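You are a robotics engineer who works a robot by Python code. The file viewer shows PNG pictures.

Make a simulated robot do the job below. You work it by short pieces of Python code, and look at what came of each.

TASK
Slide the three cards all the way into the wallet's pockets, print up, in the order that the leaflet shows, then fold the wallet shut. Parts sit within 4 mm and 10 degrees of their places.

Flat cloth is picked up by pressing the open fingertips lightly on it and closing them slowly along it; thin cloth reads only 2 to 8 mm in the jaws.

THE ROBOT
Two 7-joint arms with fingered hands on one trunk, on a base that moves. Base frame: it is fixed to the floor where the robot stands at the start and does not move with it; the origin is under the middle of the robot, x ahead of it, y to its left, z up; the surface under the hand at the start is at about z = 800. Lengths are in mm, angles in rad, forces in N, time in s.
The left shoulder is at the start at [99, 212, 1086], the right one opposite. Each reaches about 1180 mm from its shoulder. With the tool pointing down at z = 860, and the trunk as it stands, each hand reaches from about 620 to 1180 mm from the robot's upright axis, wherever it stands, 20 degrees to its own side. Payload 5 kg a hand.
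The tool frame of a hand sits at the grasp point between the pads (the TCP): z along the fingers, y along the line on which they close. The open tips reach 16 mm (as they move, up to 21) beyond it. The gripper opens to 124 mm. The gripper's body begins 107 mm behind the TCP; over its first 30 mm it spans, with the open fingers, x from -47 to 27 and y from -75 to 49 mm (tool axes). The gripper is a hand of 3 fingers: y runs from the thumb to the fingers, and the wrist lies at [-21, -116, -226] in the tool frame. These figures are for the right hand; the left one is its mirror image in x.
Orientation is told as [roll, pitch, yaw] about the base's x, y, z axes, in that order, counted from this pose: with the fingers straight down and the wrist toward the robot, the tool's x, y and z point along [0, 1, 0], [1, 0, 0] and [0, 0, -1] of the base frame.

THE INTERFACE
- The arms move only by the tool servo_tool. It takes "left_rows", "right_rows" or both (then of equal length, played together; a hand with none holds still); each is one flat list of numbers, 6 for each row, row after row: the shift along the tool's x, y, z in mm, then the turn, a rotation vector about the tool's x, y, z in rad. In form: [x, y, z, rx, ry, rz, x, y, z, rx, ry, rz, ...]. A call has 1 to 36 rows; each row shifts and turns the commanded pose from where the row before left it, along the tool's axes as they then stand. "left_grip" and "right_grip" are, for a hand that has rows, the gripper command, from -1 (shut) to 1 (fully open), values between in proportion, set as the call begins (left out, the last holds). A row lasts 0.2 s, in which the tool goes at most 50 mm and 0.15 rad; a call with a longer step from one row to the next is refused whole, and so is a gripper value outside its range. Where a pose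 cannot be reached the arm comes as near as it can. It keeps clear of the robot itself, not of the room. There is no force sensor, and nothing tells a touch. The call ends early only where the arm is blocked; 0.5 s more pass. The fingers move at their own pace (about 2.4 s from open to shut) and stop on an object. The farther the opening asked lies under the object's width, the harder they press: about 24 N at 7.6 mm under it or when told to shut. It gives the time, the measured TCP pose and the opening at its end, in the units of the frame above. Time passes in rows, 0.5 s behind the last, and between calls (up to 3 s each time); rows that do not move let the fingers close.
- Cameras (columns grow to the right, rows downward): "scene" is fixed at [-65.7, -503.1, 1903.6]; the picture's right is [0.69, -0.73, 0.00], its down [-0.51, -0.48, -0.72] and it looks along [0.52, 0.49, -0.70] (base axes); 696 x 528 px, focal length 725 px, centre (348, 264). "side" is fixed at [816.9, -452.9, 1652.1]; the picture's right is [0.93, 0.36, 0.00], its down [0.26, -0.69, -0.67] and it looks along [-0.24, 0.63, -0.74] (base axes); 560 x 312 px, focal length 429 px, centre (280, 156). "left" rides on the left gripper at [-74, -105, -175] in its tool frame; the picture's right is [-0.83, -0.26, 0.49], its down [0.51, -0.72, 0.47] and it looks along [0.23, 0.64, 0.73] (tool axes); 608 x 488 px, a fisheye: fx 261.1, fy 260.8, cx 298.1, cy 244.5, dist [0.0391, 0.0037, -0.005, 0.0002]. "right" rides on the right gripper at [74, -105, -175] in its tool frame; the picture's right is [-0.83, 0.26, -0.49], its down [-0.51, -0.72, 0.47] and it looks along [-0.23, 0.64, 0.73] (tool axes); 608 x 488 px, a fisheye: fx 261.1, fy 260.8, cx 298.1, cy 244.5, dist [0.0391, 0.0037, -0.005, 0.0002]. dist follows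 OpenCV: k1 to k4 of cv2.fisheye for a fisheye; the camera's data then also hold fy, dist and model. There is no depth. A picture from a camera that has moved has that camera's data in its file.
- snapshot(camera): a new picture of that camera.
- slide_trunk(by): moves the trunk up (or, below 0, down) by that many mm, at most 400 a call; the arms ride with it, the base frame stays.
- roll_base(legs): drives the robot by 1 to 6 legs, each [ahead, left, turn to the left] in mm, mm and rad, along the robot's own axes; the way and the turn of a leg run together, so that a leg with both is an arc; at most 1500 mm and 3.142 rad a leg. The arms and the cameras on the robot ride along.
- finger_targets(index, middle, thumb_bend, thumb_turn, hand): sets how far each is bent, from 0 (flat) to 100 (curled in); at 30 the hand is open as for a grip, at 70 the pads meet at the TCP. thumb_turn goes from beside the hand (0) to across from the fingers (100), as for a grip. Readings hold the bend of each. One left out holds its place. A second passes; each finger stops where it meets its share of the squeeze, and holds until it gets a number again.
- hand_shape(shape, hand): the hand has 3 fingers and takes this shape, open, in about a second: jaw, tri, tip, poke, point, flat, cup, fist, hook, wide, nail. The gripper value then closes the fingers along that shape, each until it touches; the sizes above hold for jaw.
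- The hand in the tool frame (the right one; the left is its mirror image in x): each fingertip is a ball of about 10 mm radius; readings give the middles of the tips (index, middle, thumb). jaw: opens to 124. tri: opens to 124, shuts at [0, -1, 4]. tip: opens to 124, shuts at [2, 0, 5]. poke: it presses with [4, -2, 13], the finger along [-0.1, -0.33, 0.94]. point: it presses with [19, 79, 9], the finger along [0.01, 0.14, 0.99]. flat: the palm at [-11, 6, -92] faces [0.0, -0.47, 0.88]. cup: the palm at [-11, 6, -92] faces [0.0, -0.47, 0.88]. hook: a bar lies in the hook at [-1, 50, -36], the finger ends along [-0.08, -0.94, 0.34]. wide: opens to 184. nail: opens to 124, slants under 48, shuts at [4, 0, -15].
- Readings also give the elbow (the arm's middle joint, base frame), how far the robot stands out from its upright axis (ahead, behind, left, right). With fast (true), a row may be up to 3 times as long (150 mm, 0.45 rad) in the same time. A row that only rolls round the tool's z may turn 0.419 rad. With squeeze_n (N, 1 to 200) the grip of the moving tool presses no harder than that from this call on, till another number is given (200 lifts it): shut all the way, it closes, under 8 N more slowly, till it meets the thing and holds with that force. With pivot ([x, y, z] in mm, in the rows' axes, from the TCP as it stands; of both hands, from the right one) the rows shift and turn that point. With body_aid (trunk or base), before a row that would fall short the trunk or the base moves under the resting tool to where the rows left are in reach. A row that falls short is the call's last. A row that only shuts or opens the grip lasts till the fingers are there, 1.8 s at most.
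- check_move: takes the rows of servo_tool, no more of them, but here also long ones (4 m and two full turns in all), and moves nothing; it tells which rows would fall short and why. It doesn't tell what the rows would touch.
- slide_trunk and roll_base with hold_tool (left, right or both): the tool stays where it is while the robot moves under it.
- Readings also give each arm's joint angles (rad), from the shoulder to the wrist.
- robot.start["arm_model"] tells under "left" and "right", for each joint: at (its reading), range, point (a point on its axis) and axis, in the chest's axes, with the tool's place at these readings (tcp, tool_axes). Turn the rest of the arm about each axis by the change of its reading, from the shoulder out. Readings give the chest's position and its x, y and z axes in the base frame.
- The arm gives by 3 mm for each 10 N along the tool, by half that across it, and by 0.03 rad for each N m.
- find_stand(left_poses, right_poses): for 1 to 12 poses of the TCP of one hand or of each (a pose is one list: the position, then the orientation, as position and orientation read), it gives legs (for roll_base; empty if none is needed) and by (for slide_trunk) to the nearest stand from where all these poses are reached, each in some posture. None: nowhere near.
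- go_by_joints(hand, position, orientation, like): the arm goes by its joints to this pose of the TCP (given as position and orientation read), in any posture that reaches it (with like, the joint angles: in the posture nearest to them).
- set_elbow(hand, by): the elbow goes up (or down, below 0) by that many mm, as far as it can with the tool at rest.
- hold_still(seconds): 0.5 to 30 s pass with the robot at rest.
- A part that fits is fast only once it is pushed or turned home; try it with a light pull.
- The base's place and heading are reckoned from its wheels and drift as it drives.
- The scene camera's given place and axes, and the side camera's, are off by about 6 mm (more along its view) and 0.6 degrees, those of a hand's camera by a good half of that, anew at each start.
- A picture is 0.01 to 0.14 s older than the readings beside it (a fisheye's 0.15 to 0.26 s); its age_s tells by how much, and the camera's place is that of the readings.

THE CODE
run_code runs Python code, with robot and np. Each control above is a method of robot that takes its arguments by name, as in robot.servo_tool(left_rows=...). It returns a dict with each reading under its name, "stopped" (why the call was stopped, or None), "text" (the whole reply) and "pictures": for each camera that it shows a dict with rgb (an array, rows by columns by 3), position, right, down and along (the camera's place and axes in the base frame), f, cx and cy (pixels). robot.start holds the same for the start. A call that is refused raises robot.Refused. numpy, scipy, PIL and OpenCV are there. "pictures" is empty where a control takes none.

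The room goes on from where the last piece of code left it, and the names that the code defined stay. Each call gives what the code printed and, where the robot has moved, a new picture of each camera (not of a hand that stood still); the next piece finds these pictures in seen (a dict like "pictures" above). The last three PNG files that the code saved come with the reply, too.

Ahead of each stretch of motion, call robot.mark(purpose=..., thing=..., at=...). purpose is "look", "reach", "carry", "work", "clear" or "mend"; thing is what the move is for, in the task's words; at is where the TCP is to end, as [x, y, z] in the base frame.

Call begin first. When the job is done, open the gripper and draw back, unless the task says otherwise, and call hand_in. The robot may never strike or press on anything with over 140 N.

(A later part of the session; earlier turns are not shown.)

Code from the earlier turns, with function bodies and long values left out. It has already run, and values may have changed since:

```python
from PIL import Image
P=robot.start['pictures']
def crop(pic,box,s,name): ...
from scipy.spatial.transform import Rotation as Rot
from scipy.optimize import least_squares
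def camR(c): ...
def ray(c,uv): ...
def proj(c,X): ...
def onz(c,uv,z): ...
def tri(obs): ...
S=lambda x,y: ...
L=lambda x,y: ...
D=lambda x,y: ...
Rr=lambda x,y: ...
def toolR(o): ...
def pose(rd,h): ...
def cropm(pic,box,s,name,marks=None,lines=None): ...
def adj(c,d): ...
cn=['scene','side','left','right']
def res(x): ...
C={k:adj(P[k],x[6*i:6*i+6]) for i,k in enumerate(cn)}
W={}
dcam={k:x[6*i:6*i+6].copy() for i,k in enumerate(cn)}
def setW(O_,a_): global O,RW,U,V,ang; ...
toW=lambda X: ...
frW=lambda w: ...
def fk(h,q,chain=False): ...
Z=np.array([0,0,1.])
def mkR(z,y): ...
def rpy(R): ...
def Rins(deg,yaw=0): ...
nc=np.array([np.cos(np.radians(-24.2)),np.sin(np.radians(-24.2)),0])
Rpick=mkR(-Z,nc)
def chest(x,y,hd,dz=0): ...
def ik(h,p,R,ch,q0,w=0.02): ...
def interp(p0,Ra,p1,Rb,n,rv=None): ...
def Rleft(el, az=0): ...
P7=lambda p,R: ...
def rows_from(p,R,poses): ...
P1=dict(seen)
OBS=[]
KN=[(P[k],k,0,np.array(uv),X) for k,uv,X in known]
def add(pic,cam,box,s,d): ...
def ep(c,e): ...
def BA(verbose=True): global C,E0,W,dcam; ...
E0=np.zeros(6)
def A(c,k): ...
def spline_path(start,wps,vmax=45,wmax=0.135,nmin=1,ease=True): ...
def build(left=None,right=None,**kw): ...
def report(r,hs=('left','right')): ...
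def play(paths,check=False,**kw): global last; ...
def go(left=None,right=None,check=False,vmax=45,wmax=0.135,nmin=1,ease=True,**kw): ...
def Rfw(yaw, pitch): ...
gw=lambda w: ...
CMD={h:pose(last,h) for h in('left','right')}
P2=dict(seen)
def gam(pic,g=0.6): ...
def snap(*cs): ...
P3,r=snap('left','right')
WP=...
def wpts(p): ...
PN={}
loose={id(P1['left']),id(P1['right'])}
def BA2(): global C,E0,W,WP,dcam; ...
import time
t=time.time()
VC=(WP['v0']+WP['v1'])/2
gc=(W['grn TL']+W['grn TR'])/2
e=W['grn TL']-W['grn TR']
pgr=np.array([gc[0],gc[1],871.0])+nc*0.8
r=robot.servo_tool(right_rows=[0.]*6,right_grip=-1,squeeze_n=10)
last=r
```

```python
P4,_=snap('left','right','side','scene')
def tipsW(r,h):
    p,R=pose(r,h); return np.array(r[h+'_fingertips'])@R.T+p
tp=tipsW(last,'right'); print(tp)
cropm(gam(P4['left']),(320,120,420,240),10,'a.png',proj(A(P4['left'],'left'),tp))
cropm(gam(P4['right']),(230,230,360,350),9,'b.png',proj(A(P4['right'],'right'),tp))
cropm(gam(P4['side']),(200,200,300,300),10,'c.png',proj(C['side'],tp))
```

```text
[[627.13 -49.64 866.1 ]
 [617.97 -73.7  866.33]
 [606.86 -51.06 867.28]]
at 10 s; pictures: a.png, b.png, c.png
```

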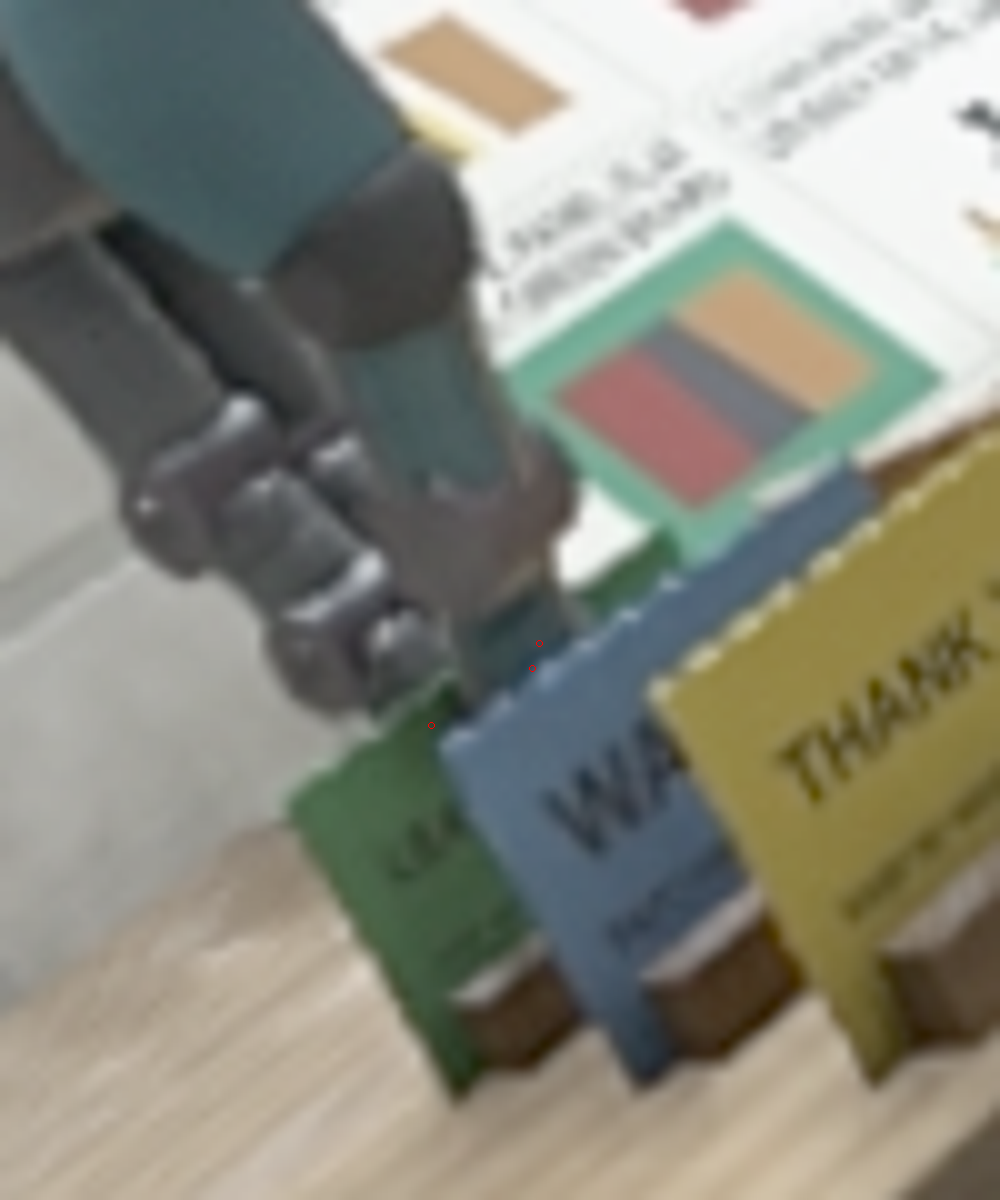

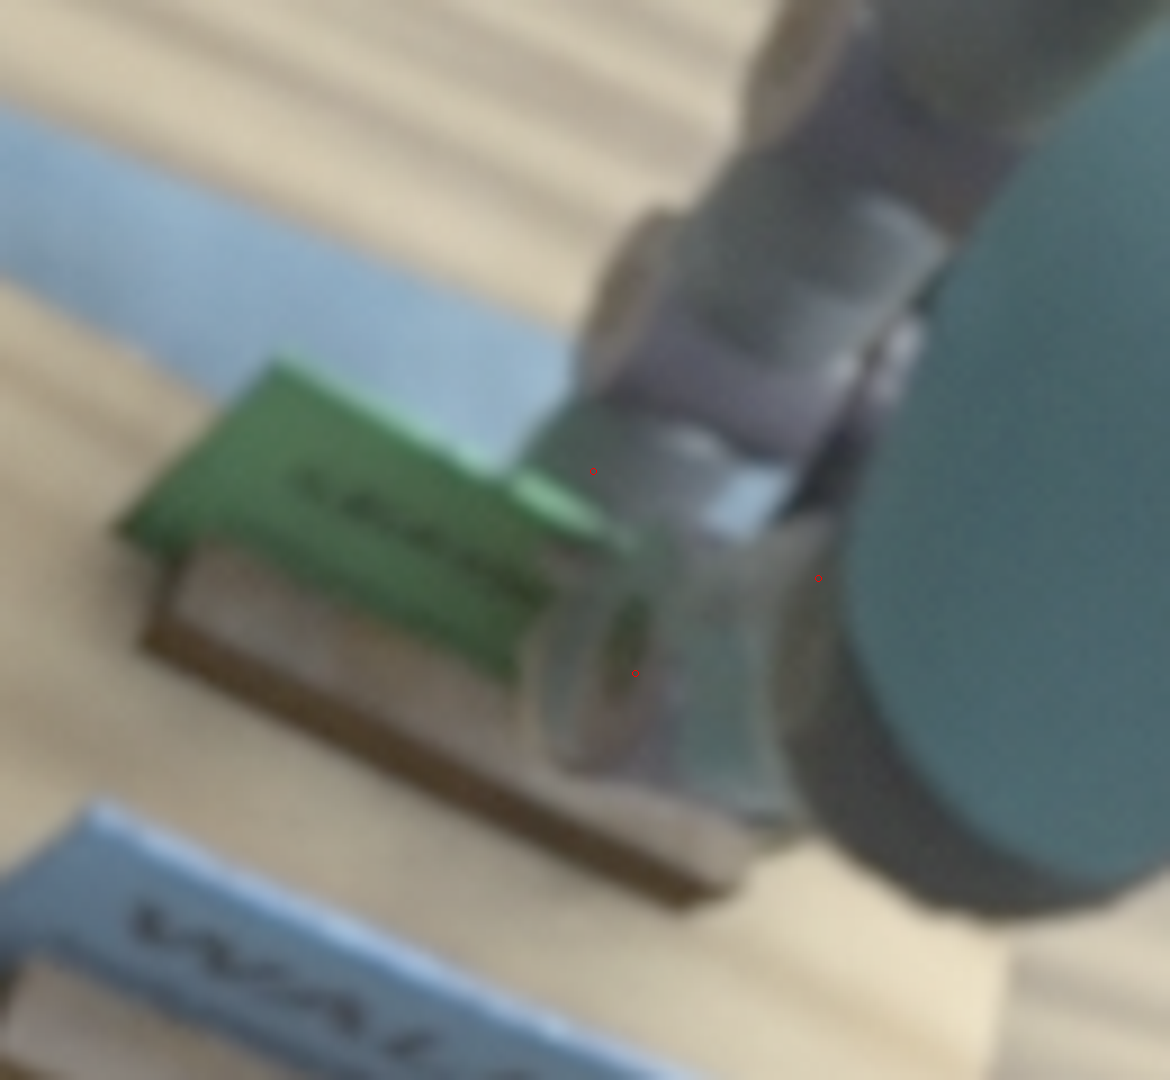

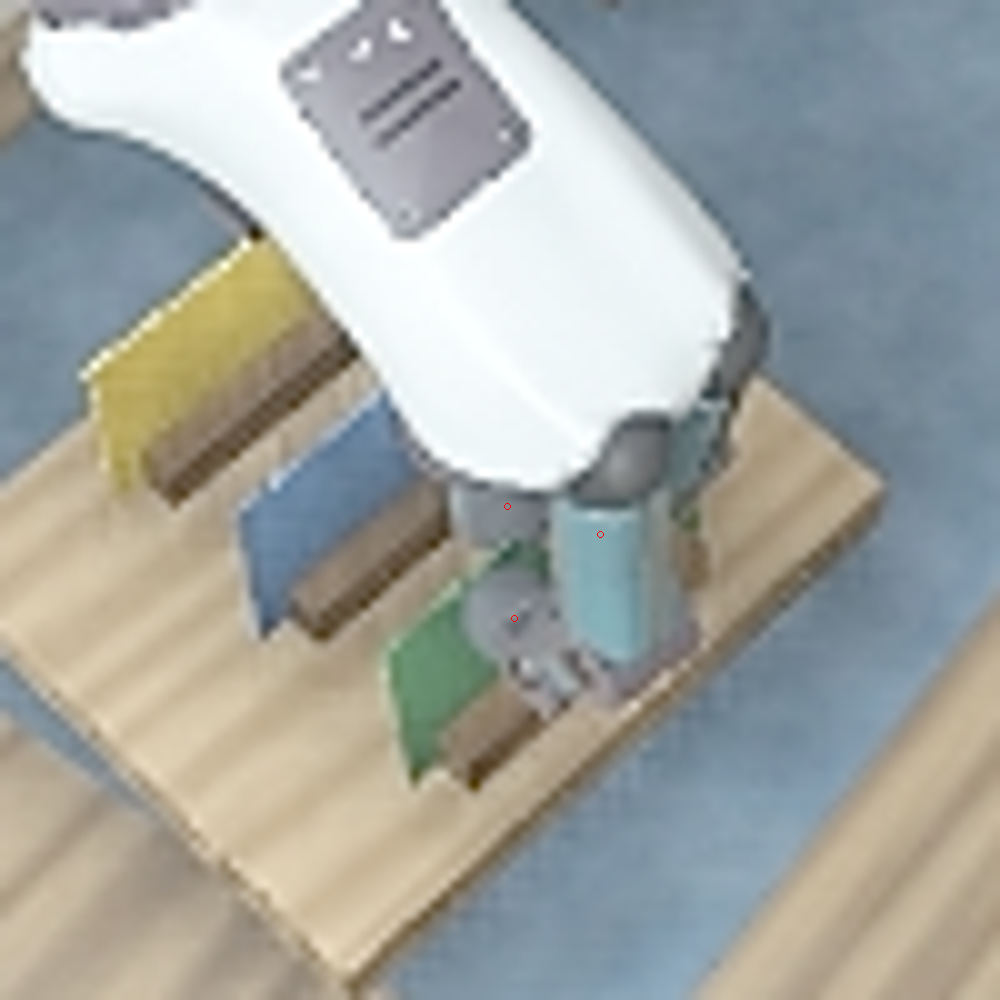

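```python
robot.mark(purpose='carry',thing='the green card',at=[float(v) for v in pgr+[0,0,75]])
r=go(right=[(pgr+[0,0,75],Rpick)],vmax=20)
print(r['right_fingertips'],r['right_bend'])
P5,_=snap('left','right','side','scene')
cropm(gam(P5['left']),(300,70,420,220),8,'a.png')
cropm(gam(P5['right']),(230,230,360,350),9,'b.png')
cropm(gam(P5['side']),(200,190,300,290),10,'c.png')
```

```text
right W [ 212.01 -145.09  140.84] err [-0.4  -0.32 -1.2 ] rot err [-0.07 -0.11  0.02] w 0.0 q [ 2.04  0.45 -1.13  1.45 -2.38  1.67 -2.02]
[[8.5, 4.1, 5.0], [-15.6, 6.7, 4.2], [-0.5, -11.3, 2.2]] [70.0, 70.0, 70.0, 100.0]
at 11 s; pictures: scene, right, side, a.png, b.png, c.png
```

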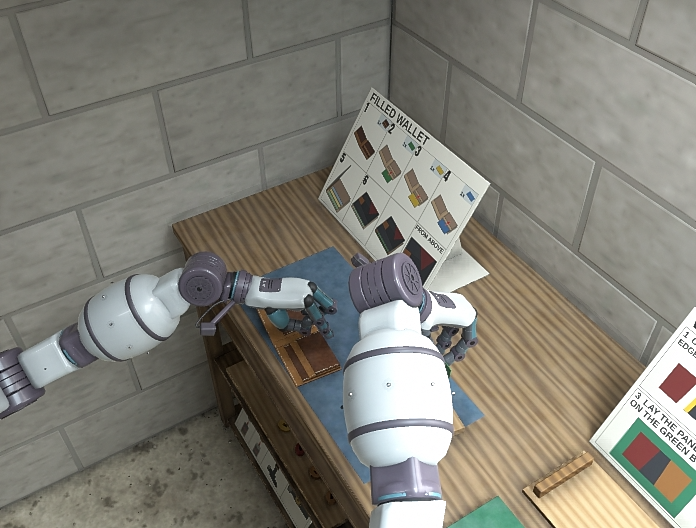

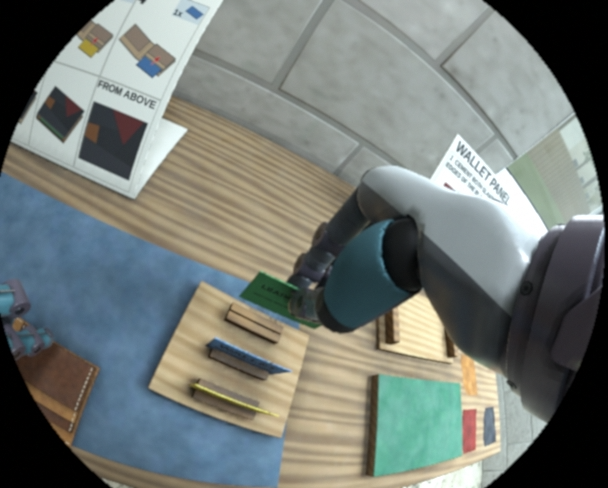

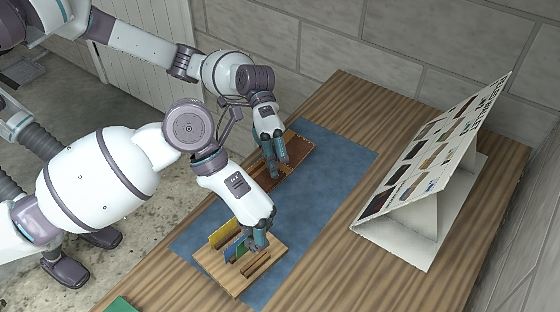

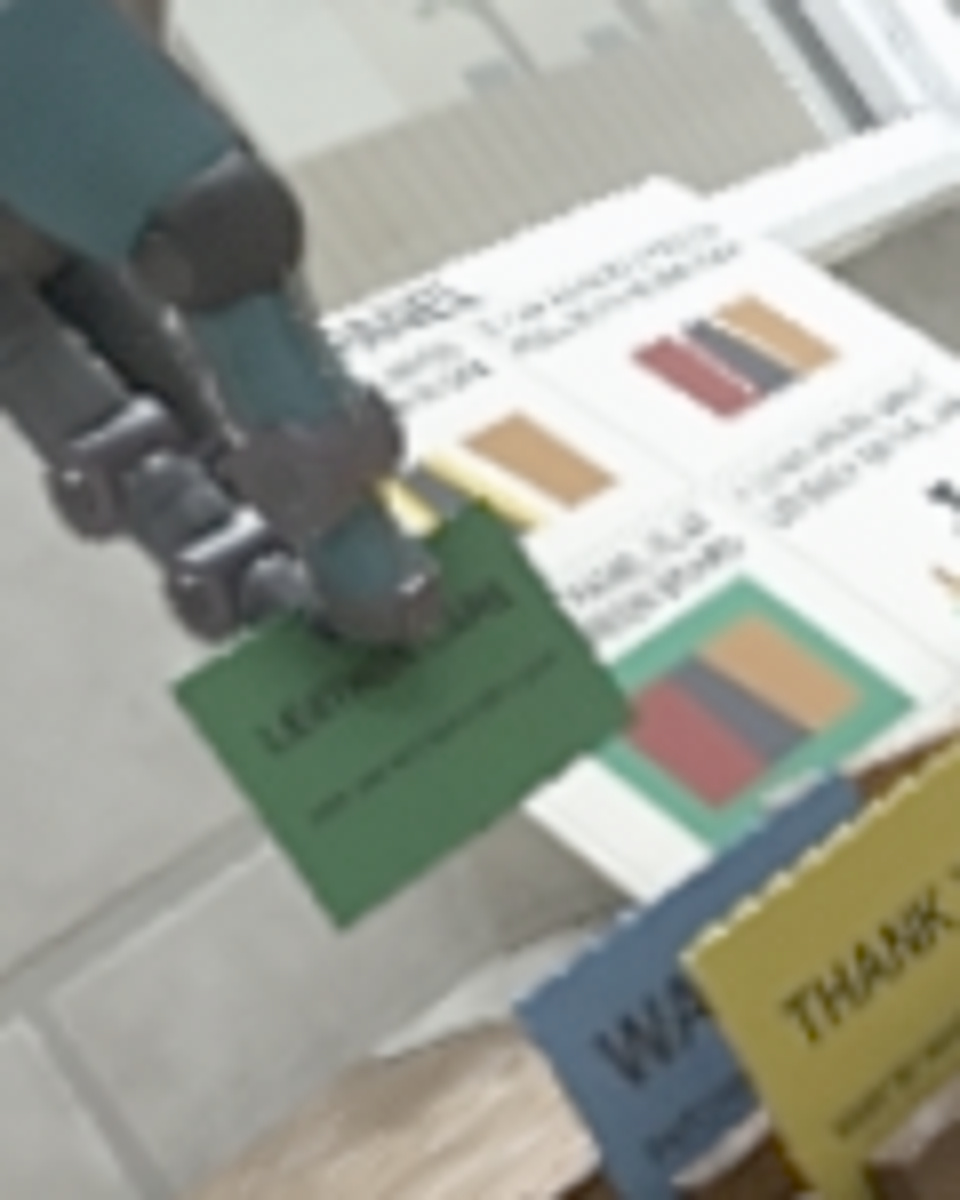

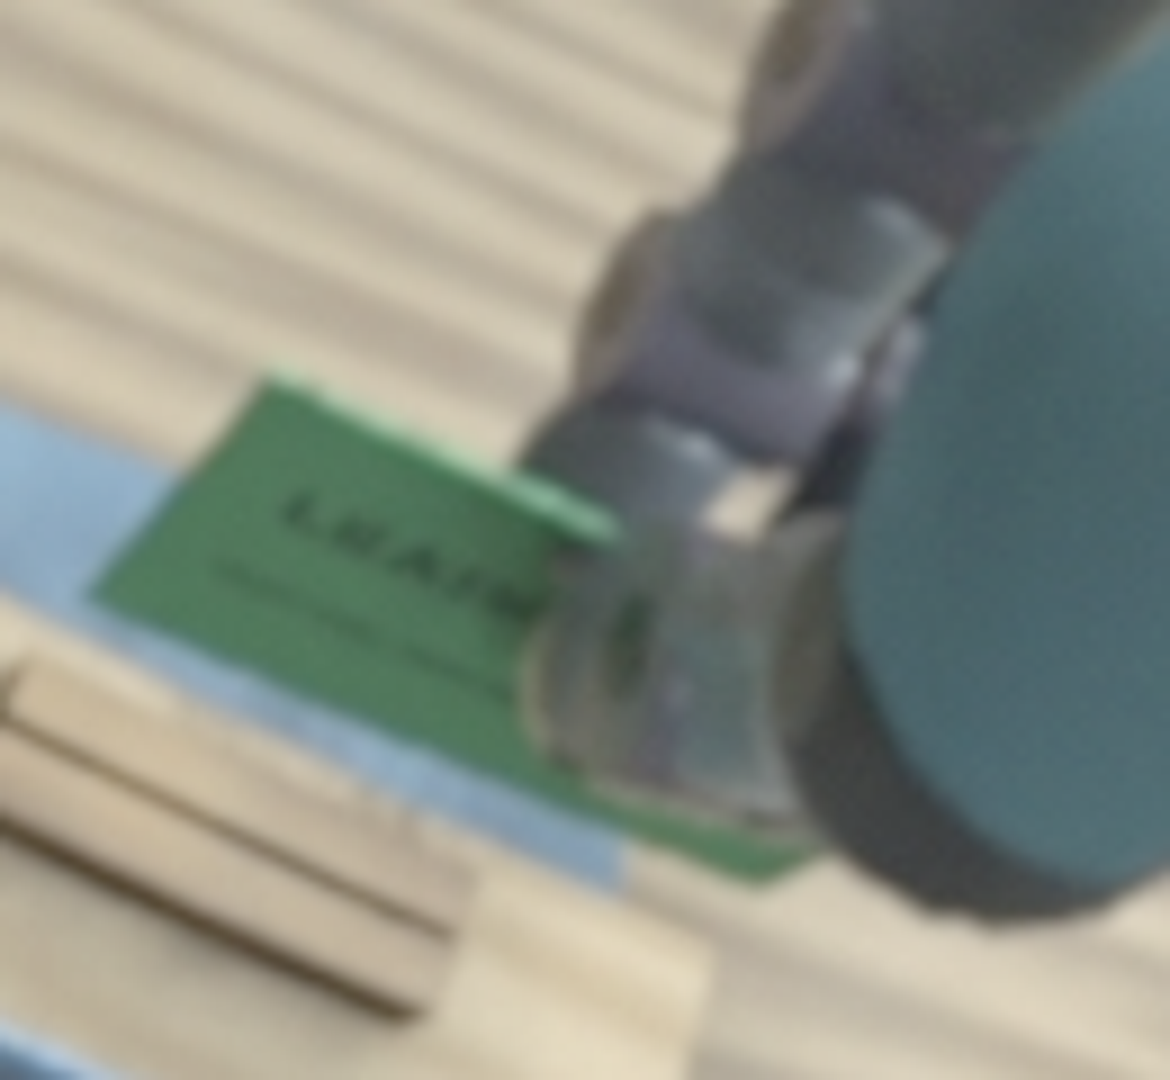

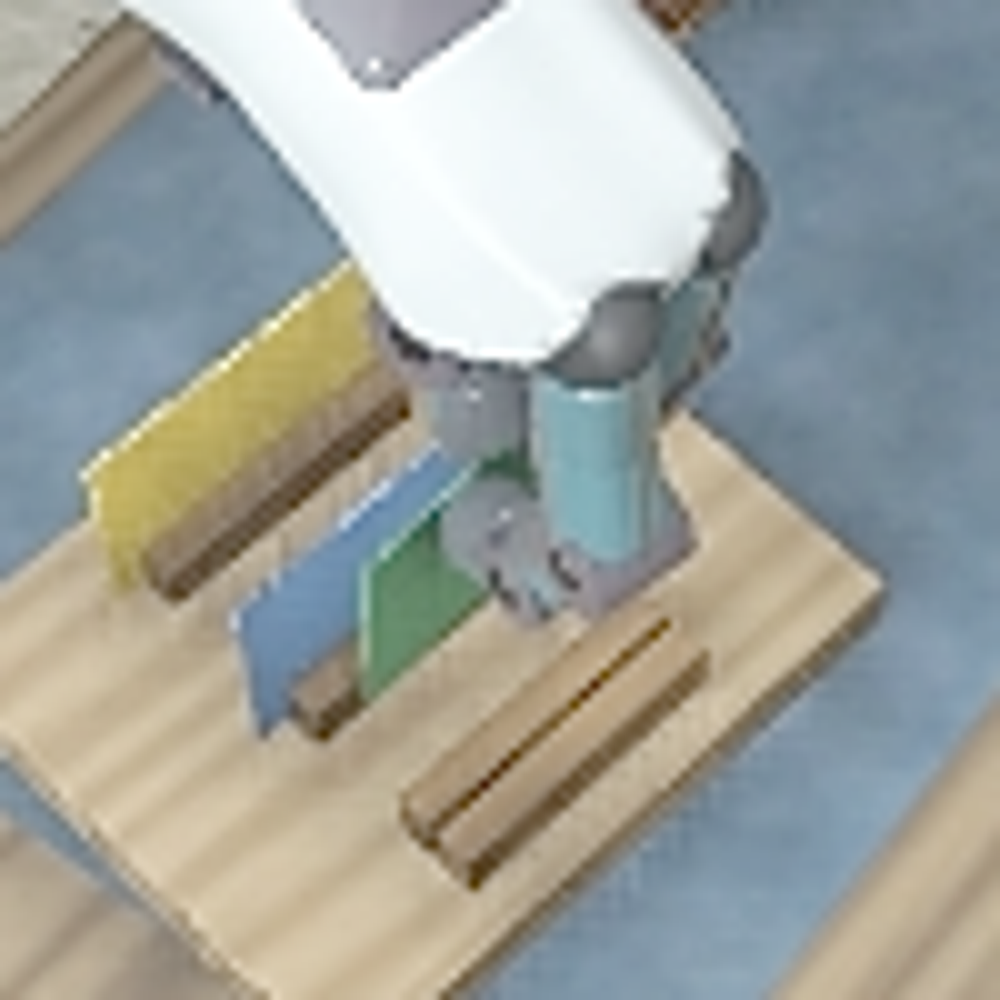

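```python
CW,CH,CT=85.6,54.,1.8
# card frame like the tool's: x along the long edge, y from print to back, z from trailing to leading edge; origin mid trailing edge
CC={'TL':(CW/2,0,0),'TR':(-CW/2,0,0),'BL':(CW/2,0,CH),'BR':(-CW/2,0,CH)}
def fitcard(obs,p0,R0_,prior=(30,.5)):
    def f(x):
        R=R0_@Rot.from_rotvec(x[3:]).as_matrix(); p=p0+x[:3]; r=[x[:3]/prior[0],x[3:]/prior[1]]
        for c,k,uv in obs:
            X=np.array(CC[k] if isinstance(k,str) else k,float); r.append((proj(c,p+R@X)[0]-uv)/.5)
        return np.concatenate(r)
    s=least_squares(f,np.zeros(6),loss='soft_l1'); print('res px',(s.fun[6:]*.5).round(1))
    return p0+s.x[:3],R0_@Rot.from_rotvec(s.x[3:]).as_matrix()
def px(box,s,xy): return np.array([box[0]+xy[0]/s,box[1]+xy[1]/s])
cl=A(P5['left'],'left'); cr=A(P5['right'],'right')
obs=[(cl,k,px((300,70),8,v)) for k,v in dict(TL=(168,688),TR=(482,494),BL=(342,934),BR=(640,715)).items()]
obs+=[(cr,k,px((230,230),9,v)) for k,v in dict(TL=(265,373),BL=(85,597),BR=(765,886)).items()]
obs+=[(C['side'],k,px((200,190),10,v)) for k,v in dict(TR=(362,562),BR=(364,705)).items()]
pT,RT=pose(last,'right')
pc,Rc=fitcard(obs,pT,RT)
print('in tool',RT.T@(pc-pT),np.degrees(Rot.from_matrix(RT.T@Rc).as_rotvec()))
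pc2,Rc2=fitcard(obs[4:7],pT,RT,prior=(3,.2))
print('right only',RT.T@(pc2-pT),np.degrees(Rot.from_matrix(RT.T@Rc2).as_rotvec()))
pIH,RIH=RT.T@(pc-pT),RT.T@Rc
print('lead mid in tool',pIH+RIH@[0,0,CH])
```

```text
res px [ 0.1 -0.6  0.3 -0.9  0.7 -0.1  0.5 -0.1 -0.8 -0.8 -1.1 -0.2  0.2 -0.1 -0.3  1.1  0.1  0.6]
in tool [-0.04 -3.01 -2.09] [ 3.2  -1.51 -3.86]
res px [-0. -0. -0. -0.  0. -0.]
right only [-1.46 -1.61  0.98] [ 3.08 -1.58 -3.5 ]
lead mid in tool [-1.57 -5.98 51.81]
at 11 s; pictures: none, as the robot has not moved
```

```python
for n,a,b in [('index PIP',(85,490),(795,55)),('index DIP',(200,590),(630,285)),('thumb IP',(262,465),(630,640))]:
    X,rr=tri([(cl,px((300,70),8,a)),(cr,px((230,230),9,b))]); print(n,RT.T@(X-pT),rr)
for uv in [(275+410/7,280+1258/7),(275+760/7,280+1258/7),(275+1000/7,280+960/7),(275+1290/7,280+600/7)]:
    print('edge/mat',toW(onz(A(P3['left'],'left'),uv,800.5)))
for uv in [(275+560/7,280+1135/7),(275+800/7,280+890/7),(275+1290/7,280+178/7)]:
    print('mat edge',toW(onz(A(P3['left'],'left'),uv,801)))
cropm(gam(P3['left']),(330,250,530,488),5,'a.png',lines=[proj(A(P3['left'],'left'),[frW([u,v,-3.5]) for v in np.arange(-60,160,5)]) for u in(-20,-30,-40)])
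```

```text
index PIP [ 20.7   19.71 -42.48] [0.67 0.67]
index DIP [ 17.24  12.15 -14.06] [0.19 0.19]
thumb IP [ 12.49 -24.97 -24.32] [1.06 1.06]
edge/mat [ -9.25 114.6   -3.46]
edge/mat [-30.94  94.67  -3.46]
edge/mat [-27.15  66.83  -3.46]
edge/mat [-26.36  29.75  -3.46]
mat edge [-9.83 99.19 -2.96]
mat edge [-8.2  71.73 -2.96]
mat edge [  2.87 -13.27  -2.96]
at 11 s; pictures: a.png
```

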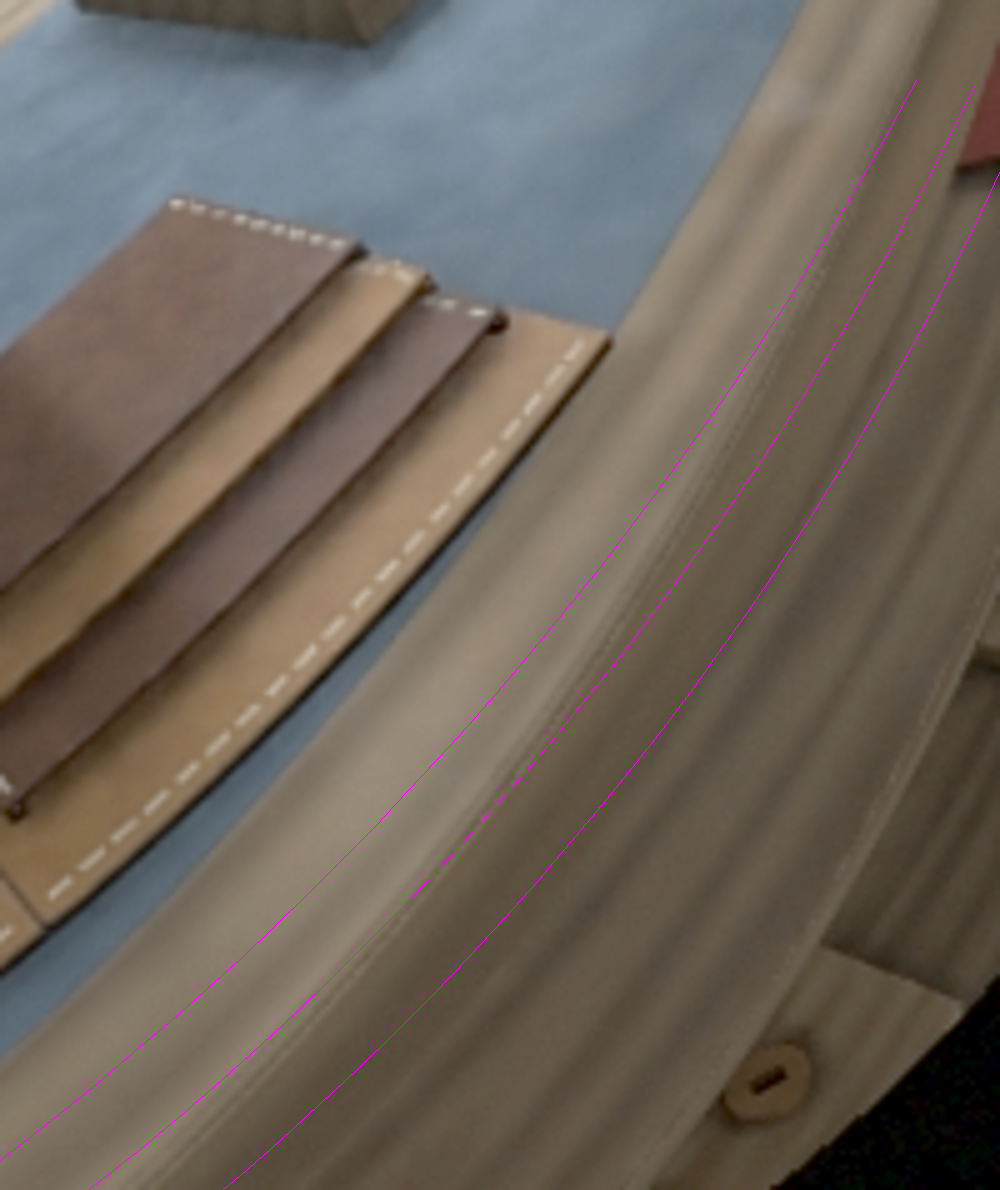

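```python
o,d=ray(C['side'],px((200,190),10,(535,592))); ot=RT.T@(o-pT); dt=RT.T@d; print('middle DIP',ot+dt*(-26-ot[0])/dt[0])
o,d=ray(C['side'],px((200,190),10,(580,580))); ot=RT.T@(o-pT); dt=RT.T@d; print('middle PIP',ot+dt*(-26-ot[0])/dt[0])
pl_,Rl_=pose(last,'left'); cL=A(P5['left'],'left'); camLp=Rl_.T@(cL['position']-pl_); camLR=Rl_.T@camR(cL)
def vcam(p,R):
    c=dict(cL); c['position']=p+R@camLp; c['right'],c['down'],c['along']=(R@camLR).T; return c
def Rpoke(yaw,lv,lu):
    f=U*np.cos(np.radians(yaw))+V*np.sin(np.radians(yaw))
    z=-Z-V*np.tan(np.radians(lv))-U*np.tan(np.radians(lu)); return mkR(z,f)
TIPL=np.array([-5.5,2.5,4.2])
def Lat(w,R): return (frW(w)-R@TIPL,R)
def wlines():
    p=WP; L_=[]
    def seg(a,b): return [frW(np.array(a)+(np.array(b)-np.array(a))*s) for s in np.linspace(0,1,12)]
    for i in range(3):
        u=p['u1']+i*p['du']; z=(i+1)*p['h']; L_+=[seg((u,p['v0'],z),(u,p['v1'],z))]
        for v in(p['v0'],p['v1']): L_+=[seg((u,v,z),(u,v,z-p['h']))]
    L_+=[seg((0,0,0),(0,p['H2'],0)),seg((0,0,0),(p['D'],0,0)),seg((p['u4'],p['v0'],3*p['h']),(p['u4'],p['v1'],3*p['h']))]
    return L_
ims=[]
for yaw,lv,lu in [(-90,20,10),(-60,20,10),(-45,25,10),(-70,30,15)]:
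    R=Rpoke(yaw,lv,lu); p,_=Lat([5,VC,20],R); c=vcam(p,R)
    print((yaw,lv,lu),'cam',toW(c['position']),'wrist',toW(p+R@[21,-116,-226]),'thumb kn',toW(p+R@[0,-60,-55]))
    ims.append(cropm(P5['left'],(170,200,470,480),2,None,lines=[proj(c,l) for l in wlines()]))
im=Image.new('RGB',(1200,1120))
for i,m in enumerate(ims): im.paste(m,(600*(i%2),560*(i//2)))
im.save('a.png')
def card2tool(pc,Rc): R=Rc@RIH.T; return pc-R@pIH,R
def lead2tool(w,th,yaw=0):
    Rc=Rins(th,yaw); return card2tool(frW(w)-Rc@[0,CT/2,CH],Rc)
p,R=lead2tool([18,VC,0],20)
print('tcp',toW(p),'wrist',toW(p+R@[-21,-116,-226]),'j7',toW(p+R@[-21,-83,-182]),'tips',toW(p+np.array(last['right_fingertips'])@R.T))
```

```text
middle DIP [-26.    31.1  -13.74]
middle PIP [-26.    44.43 -33.99]
(-90, 20, 10) cam [-37.38 213.98 161.77] wrist [ 61.78 239.72 189.43] thumb kn [ 16.43 129.31  53.16]
(-60, 20, 10) cam [-79.86 168.52 185.81] wrist [ -0.39 237.1  201.34] thumb kn [-14.97 123.91  60.66]
(-45, 25, 10) cam [-91.19 152.85 189.99] wrist [-30.34 239.63 195.26] thumb kn [-28.92 118.83  60.26]
(-70, 30, 15) cam [-61.83 206.44 160.85] wrist [ 24.91 267.55 162.22] thumb kn [ -5.83 132.03  46.  ]
tcp [-31.7   50.61  15.73] wrist [-192.74   69.18  212.43] j7 [-165.27   70.35  164.8 ] tips [[-29.13  42.29   9.54]
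 [-29.7   66.52   8.75]
 [-25.22  50.28  25.25]]
at 11 s; pictures: a.png
```

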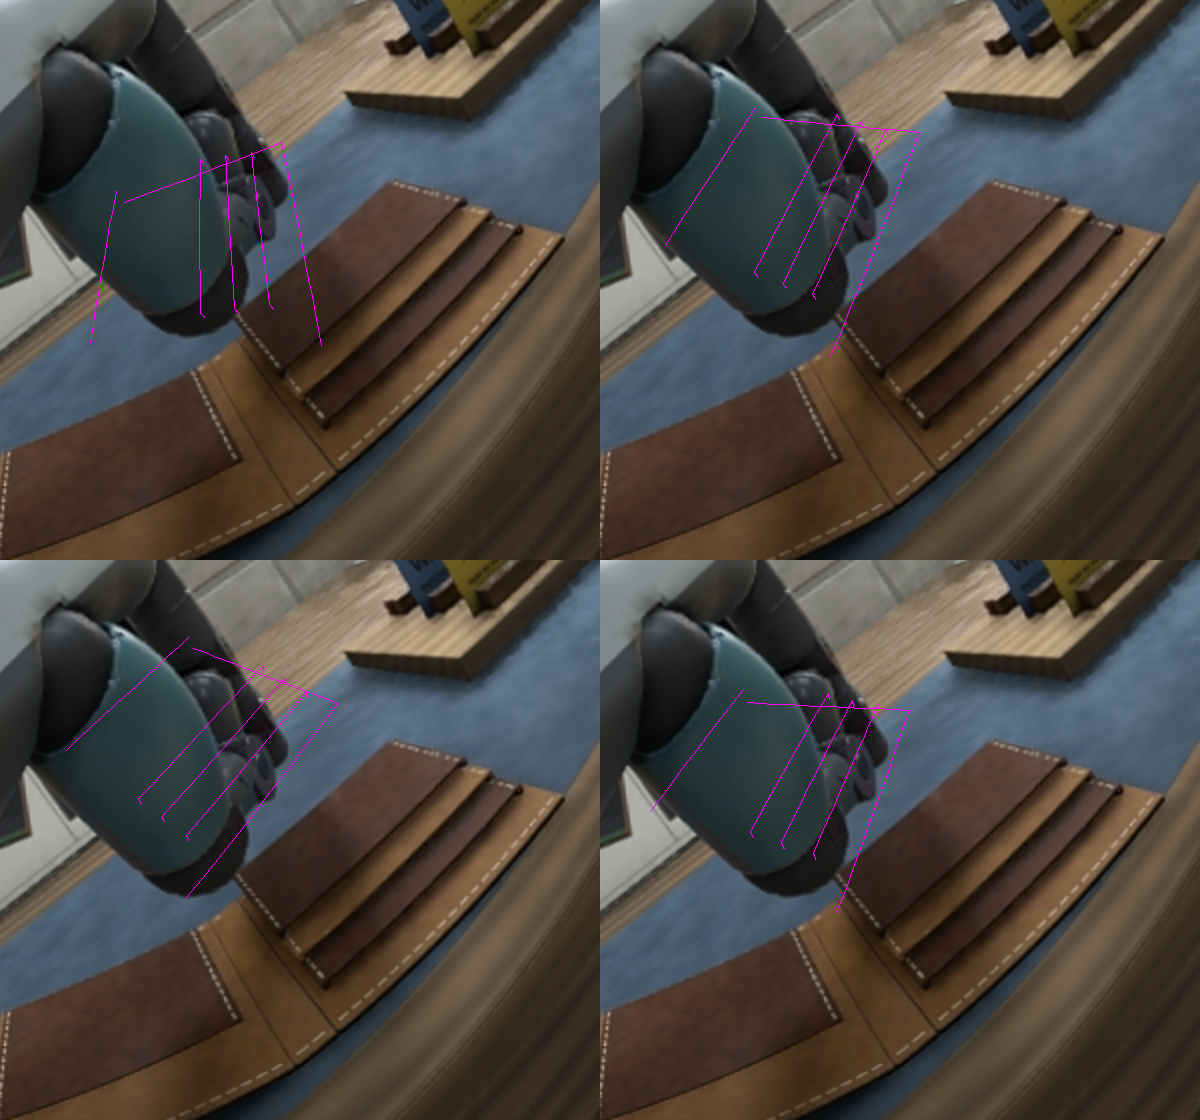

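```python
RLp=Rpoke(-85,22,10)
HB=np.array([[0,0,5,10],[8,20,-42,12],[-16,42,-35,12],[0,35,-95,22],[0,-25,-25,12],[0,-45,-60,16],[0,-45,-105,25],[-10,-10,-115,30],[-15,-50,-150,40],[-21,-83,-182,45],[-21,-116,-226,58],[74,-105,-175,22],[35,-95,-175,10]],float)
def hand_balls(h,p,R,card=False):
    B=HB.copy()
    if h=='left': B[:,0]*=-1
    if card: B=np.r_[B,[[x,-4,z,2] for x in(-43,0,43) for z in(-2,52)]]
    return p+B[:,:3]@R.T,B[:,3]
def clear(paths,card=False):
    n=len(next(iter(paths.values()))); out=[]
    for i in range(n):
        a,ra=hand_balls('left',*(paths['left'][i] if 'left' in paths else CMD['left'])); b,rb=hand_balls('right',*(paths['right'][i] if 'right' in paths else CMD['right']),card)
        d=(np.linalg.norm(a[:,None]-b[None],axis=2)-ra[:,None]-rb[None]).min()
        bw=toW(b); m=(bw[:,0]+rb>105)&(bw[:,1]-rb<-85)
        out.append((round(d),round((toW(a)[:,2]-ra).min()),round((bw[:,2]-rb).min()),round((bw[m,2]-rb[m]).min()-70) if m.any() else None))
    print('hand-hand, left low, right low, over cards',out)
def turn_mid(Ra,Rb,s,sign=-1):
    rv=Rot.from_matrix(Rb@Ra.T).as_rotvec()
    if np.sign(rv[2])!=sign: rv=rv*(1-2*np.pi/np.linalg.norm(rv))
    return Rot.from_rotvec(rv*s).as_matrix()@Ra
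ppre,Rpre=lead2tool([5,VC,9],21)
Ra=CMD['right'][1]
wr=[(frW([125,-125,140]),turn_mid(Ra,Rpre,.3)),(frW([15,-60,115]),turn_mid(Ra,Rpre,.62)),(frW([-42,25,62]),turn_mid(Ra,Rpre,.9)),(ppre,Rpre)]
wl=[Lat([74,VC+6,42],turn_mid(CMD['left'][1],RLp,.7)),Lat([72,VC+3,26],RLp)]
pa=build(wl,wr); clear(pa,True); play(pa,check=True)
```

```text
hand-hand, left low, right low, over cards [(182, 37, 87, 17), (178, 37, 85, 15), (171, 37, 82, 12), (164, 37, 80, 10), (157, 36, 78, 8), (150, 36, 77, 7), (143, 36, 75, 5), (137, 36, 75, 5), (131, 35, 74, 24), (125, 35, 73, 24), (118, 34, 72, 88), (111, 34, 70, None), (105, 33, 69, None), (98, 32, 67, None), (90, 32, 66, None), (82, 31, 64, None), (75, 30, 62, None), (70, 29, 60, None), (66, 28, 56, None), (65, 26, 52, None), (66, 24, 42, None), (65, 22, 32, None), (64, 19, 21, None), (62, 16, 6, None), (62, 14, -5, None), (62, 13, -9, None)]
26 every row is in reach
left fingertips at the last pose, as now bent (base frame): [[555.0, 178.0, 828.0], [590.0, 196.0, 877.0], [567.0, 200.0, 876.0]]
right fingertips at the last pose, as now bent (base frame): [[443.0, 206.0, 822.0], [451.0, 229.0, 821.0], [451.0, 211.0, 838.0]]
at 11 s; pictures: scene, side
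```

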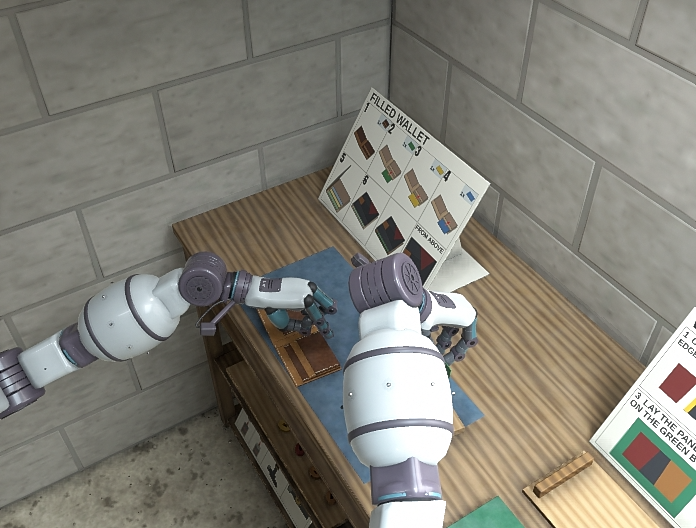

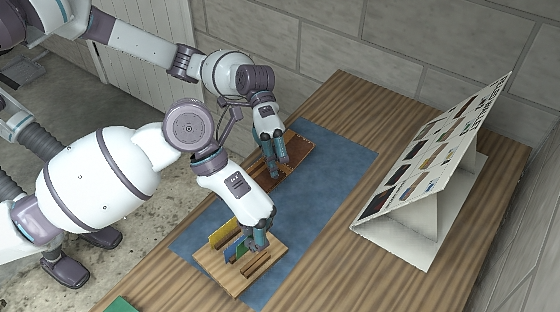

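```python
wr=[(frW([135,-130,160]),turn_mid(Ra,Rpre,.27)),(frW([20,-60,128]),turn_mid(Ra,Rpre,.62)),(frW([-44,25,64]),turn_mid(Ra,Rpre,.9)),(ppre,Rpre)]
pa=build(wl,wr); clear(pa,True)
robot.mark(purpose='carry',thing='the green card',at=[float(v) for v in ppre])
r=play(pa); print(r['right_fingertips'],r['left_fingertips'])
```

```text
hand-hand, left low, right low, over cards [(183, 37, 89, 19), (178, 37, 90, 20), (171, 37, 92, 22), (165, 37, 93, 23), (158, 36, 94, 24), (153, 36, 95, 25), (147, 36, 95, 25), (142, 36, 95, 25), (136, 35, 93, 43), (129, 35, 92, 43), (122, 34, 90, 105), (113, 34, 87, 102), (104, 33, 85, None), (97, 32, 82, None), (87, 32, 79, None), (79, 31, 77, None), (72, 30, 74, None), (68, 29, 70, None), (64, 28, 65, None), (63, 26, 59, None), (65, 24, 47, None), (67, 22, 35, None), (66, 19, 22, None), (63, 16, 7, None), (62, 14, -5, None), (62, 13, -9, None)]
left W [77.04 55.74 26.04] err [-0.62 -2.09 -1.8 ] rot err [-0.04  0.55 -0.08] w 0.0 q [ 1.74  0.41 -0.64  0.94  1.82 -1.77 -1.15]
right W [-44.68  51.74  25.14] err [-0.26  1.14 -0.45] rot err [-0.12 -0.09 -0.09] w 0.0 q [ 2.09  0.1  -1.58  1.72 -2.17  1.7   1.91]
[[8.5, 4.2, 5.0], [-15.1, 4.7, 2.4], [-0.3, -7.0, 2.2]] [[-5.5, 2.5, 4.2], [12.6, -4.5, -55.9], [-9.2, -3.9, -51.2]]
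at 17 s; pictures: scene, right, left, side
```

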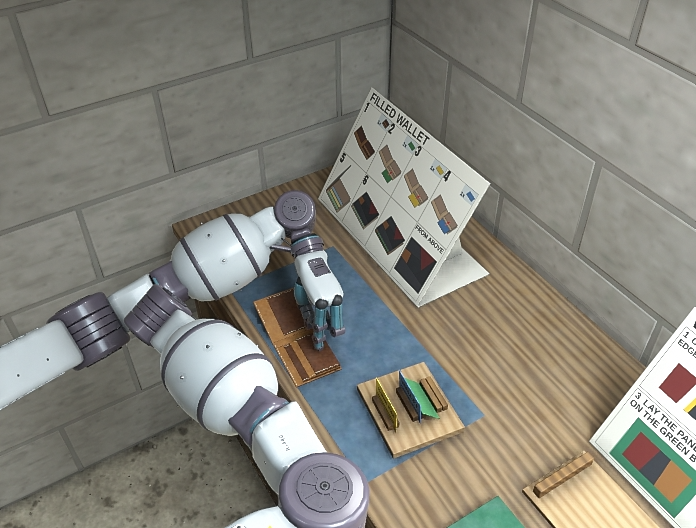

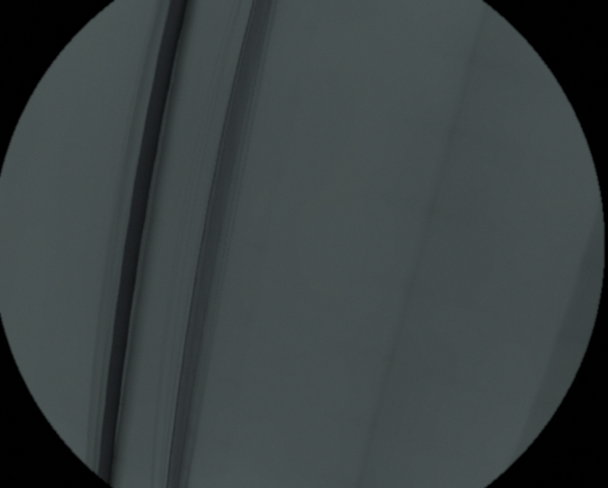

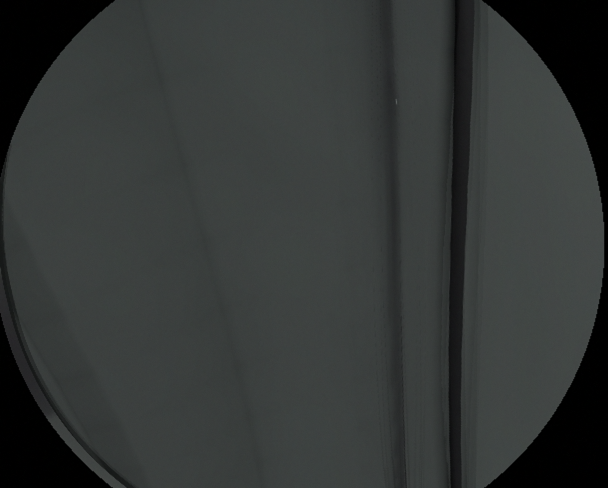

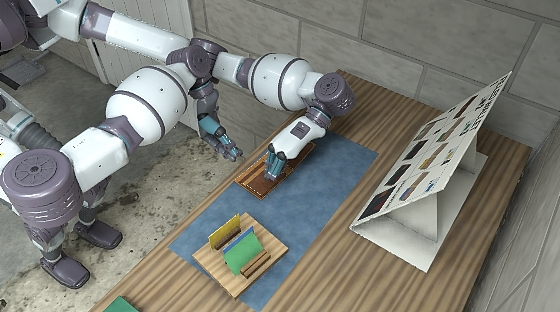

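```python
P6=dict(seen)
cropm(gam(P6['scene'],.8),(350,350,480,470),9,'a.png')
cropm(gam(P6['side'],.8),(190,205,295,305),11,'b.png')
cropm(gam(P6['side'],.8),(180,90,320,210),8,'c.png')
print(r['text'])
```

```text
time_s: 16.7
left_position: [559.5, 178.0, 830.0]
left_orientation: [-0.232, -0.353, -1.751]
left_width: 0.0
left_shape: poke
left_bend: [70.0, 93.0, 100.0, 100.0]
left_fingertips: [[-5.5, 2.5, 4.2], [12.6, -4.5, -55.9], [-9.2, -3.9, -51.2]]
left_joint angles: [1.735, 0.41, -0.641, 0.939, 1.824, -1.766, -1.145]
left_elbow: [240.3, 458.3, 905.3]
right_position: [443.7, 215.7, 829.1]
right_orientation: [-0.122, 1.146, 2.631]
right_width: 0.0
right_shape: jaw
right_bend: [71.0, 71.0, 72.0, 100.0]
right_fingertips: [[8.5, 4.2, 5.0], [-15.1, 4.7, 2.4], [-0.3, -7.0, 2.2]]
right_joint angles: [2.093, 0.099, -1.576, 1.724, -2.173, 1.702, 1.909]
right_elbow: [248.4, -153.9, 1033.0]
left joints allow a turn about the tool's z of: [0.524, -2.269]
right joints allow a turn about the tool's z of: [1.222, -0.873]
trunk travel left (down, up): [-275.0, 289.0]
robot x, y, heading: [-302.0, 126.1, -0.095]
stands out: [999.0, 297.0, 472.0, 296.0]
chest position: [-219.4, 117.6, 1096.1]
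chest axes: [[0.8026, -0.079, -0.5912], [0.098, 0.9952, 0.0], [0.5884, -0.0579, 0.8065]]
at 17 s; pictures: a.png, b.png, c.png
```

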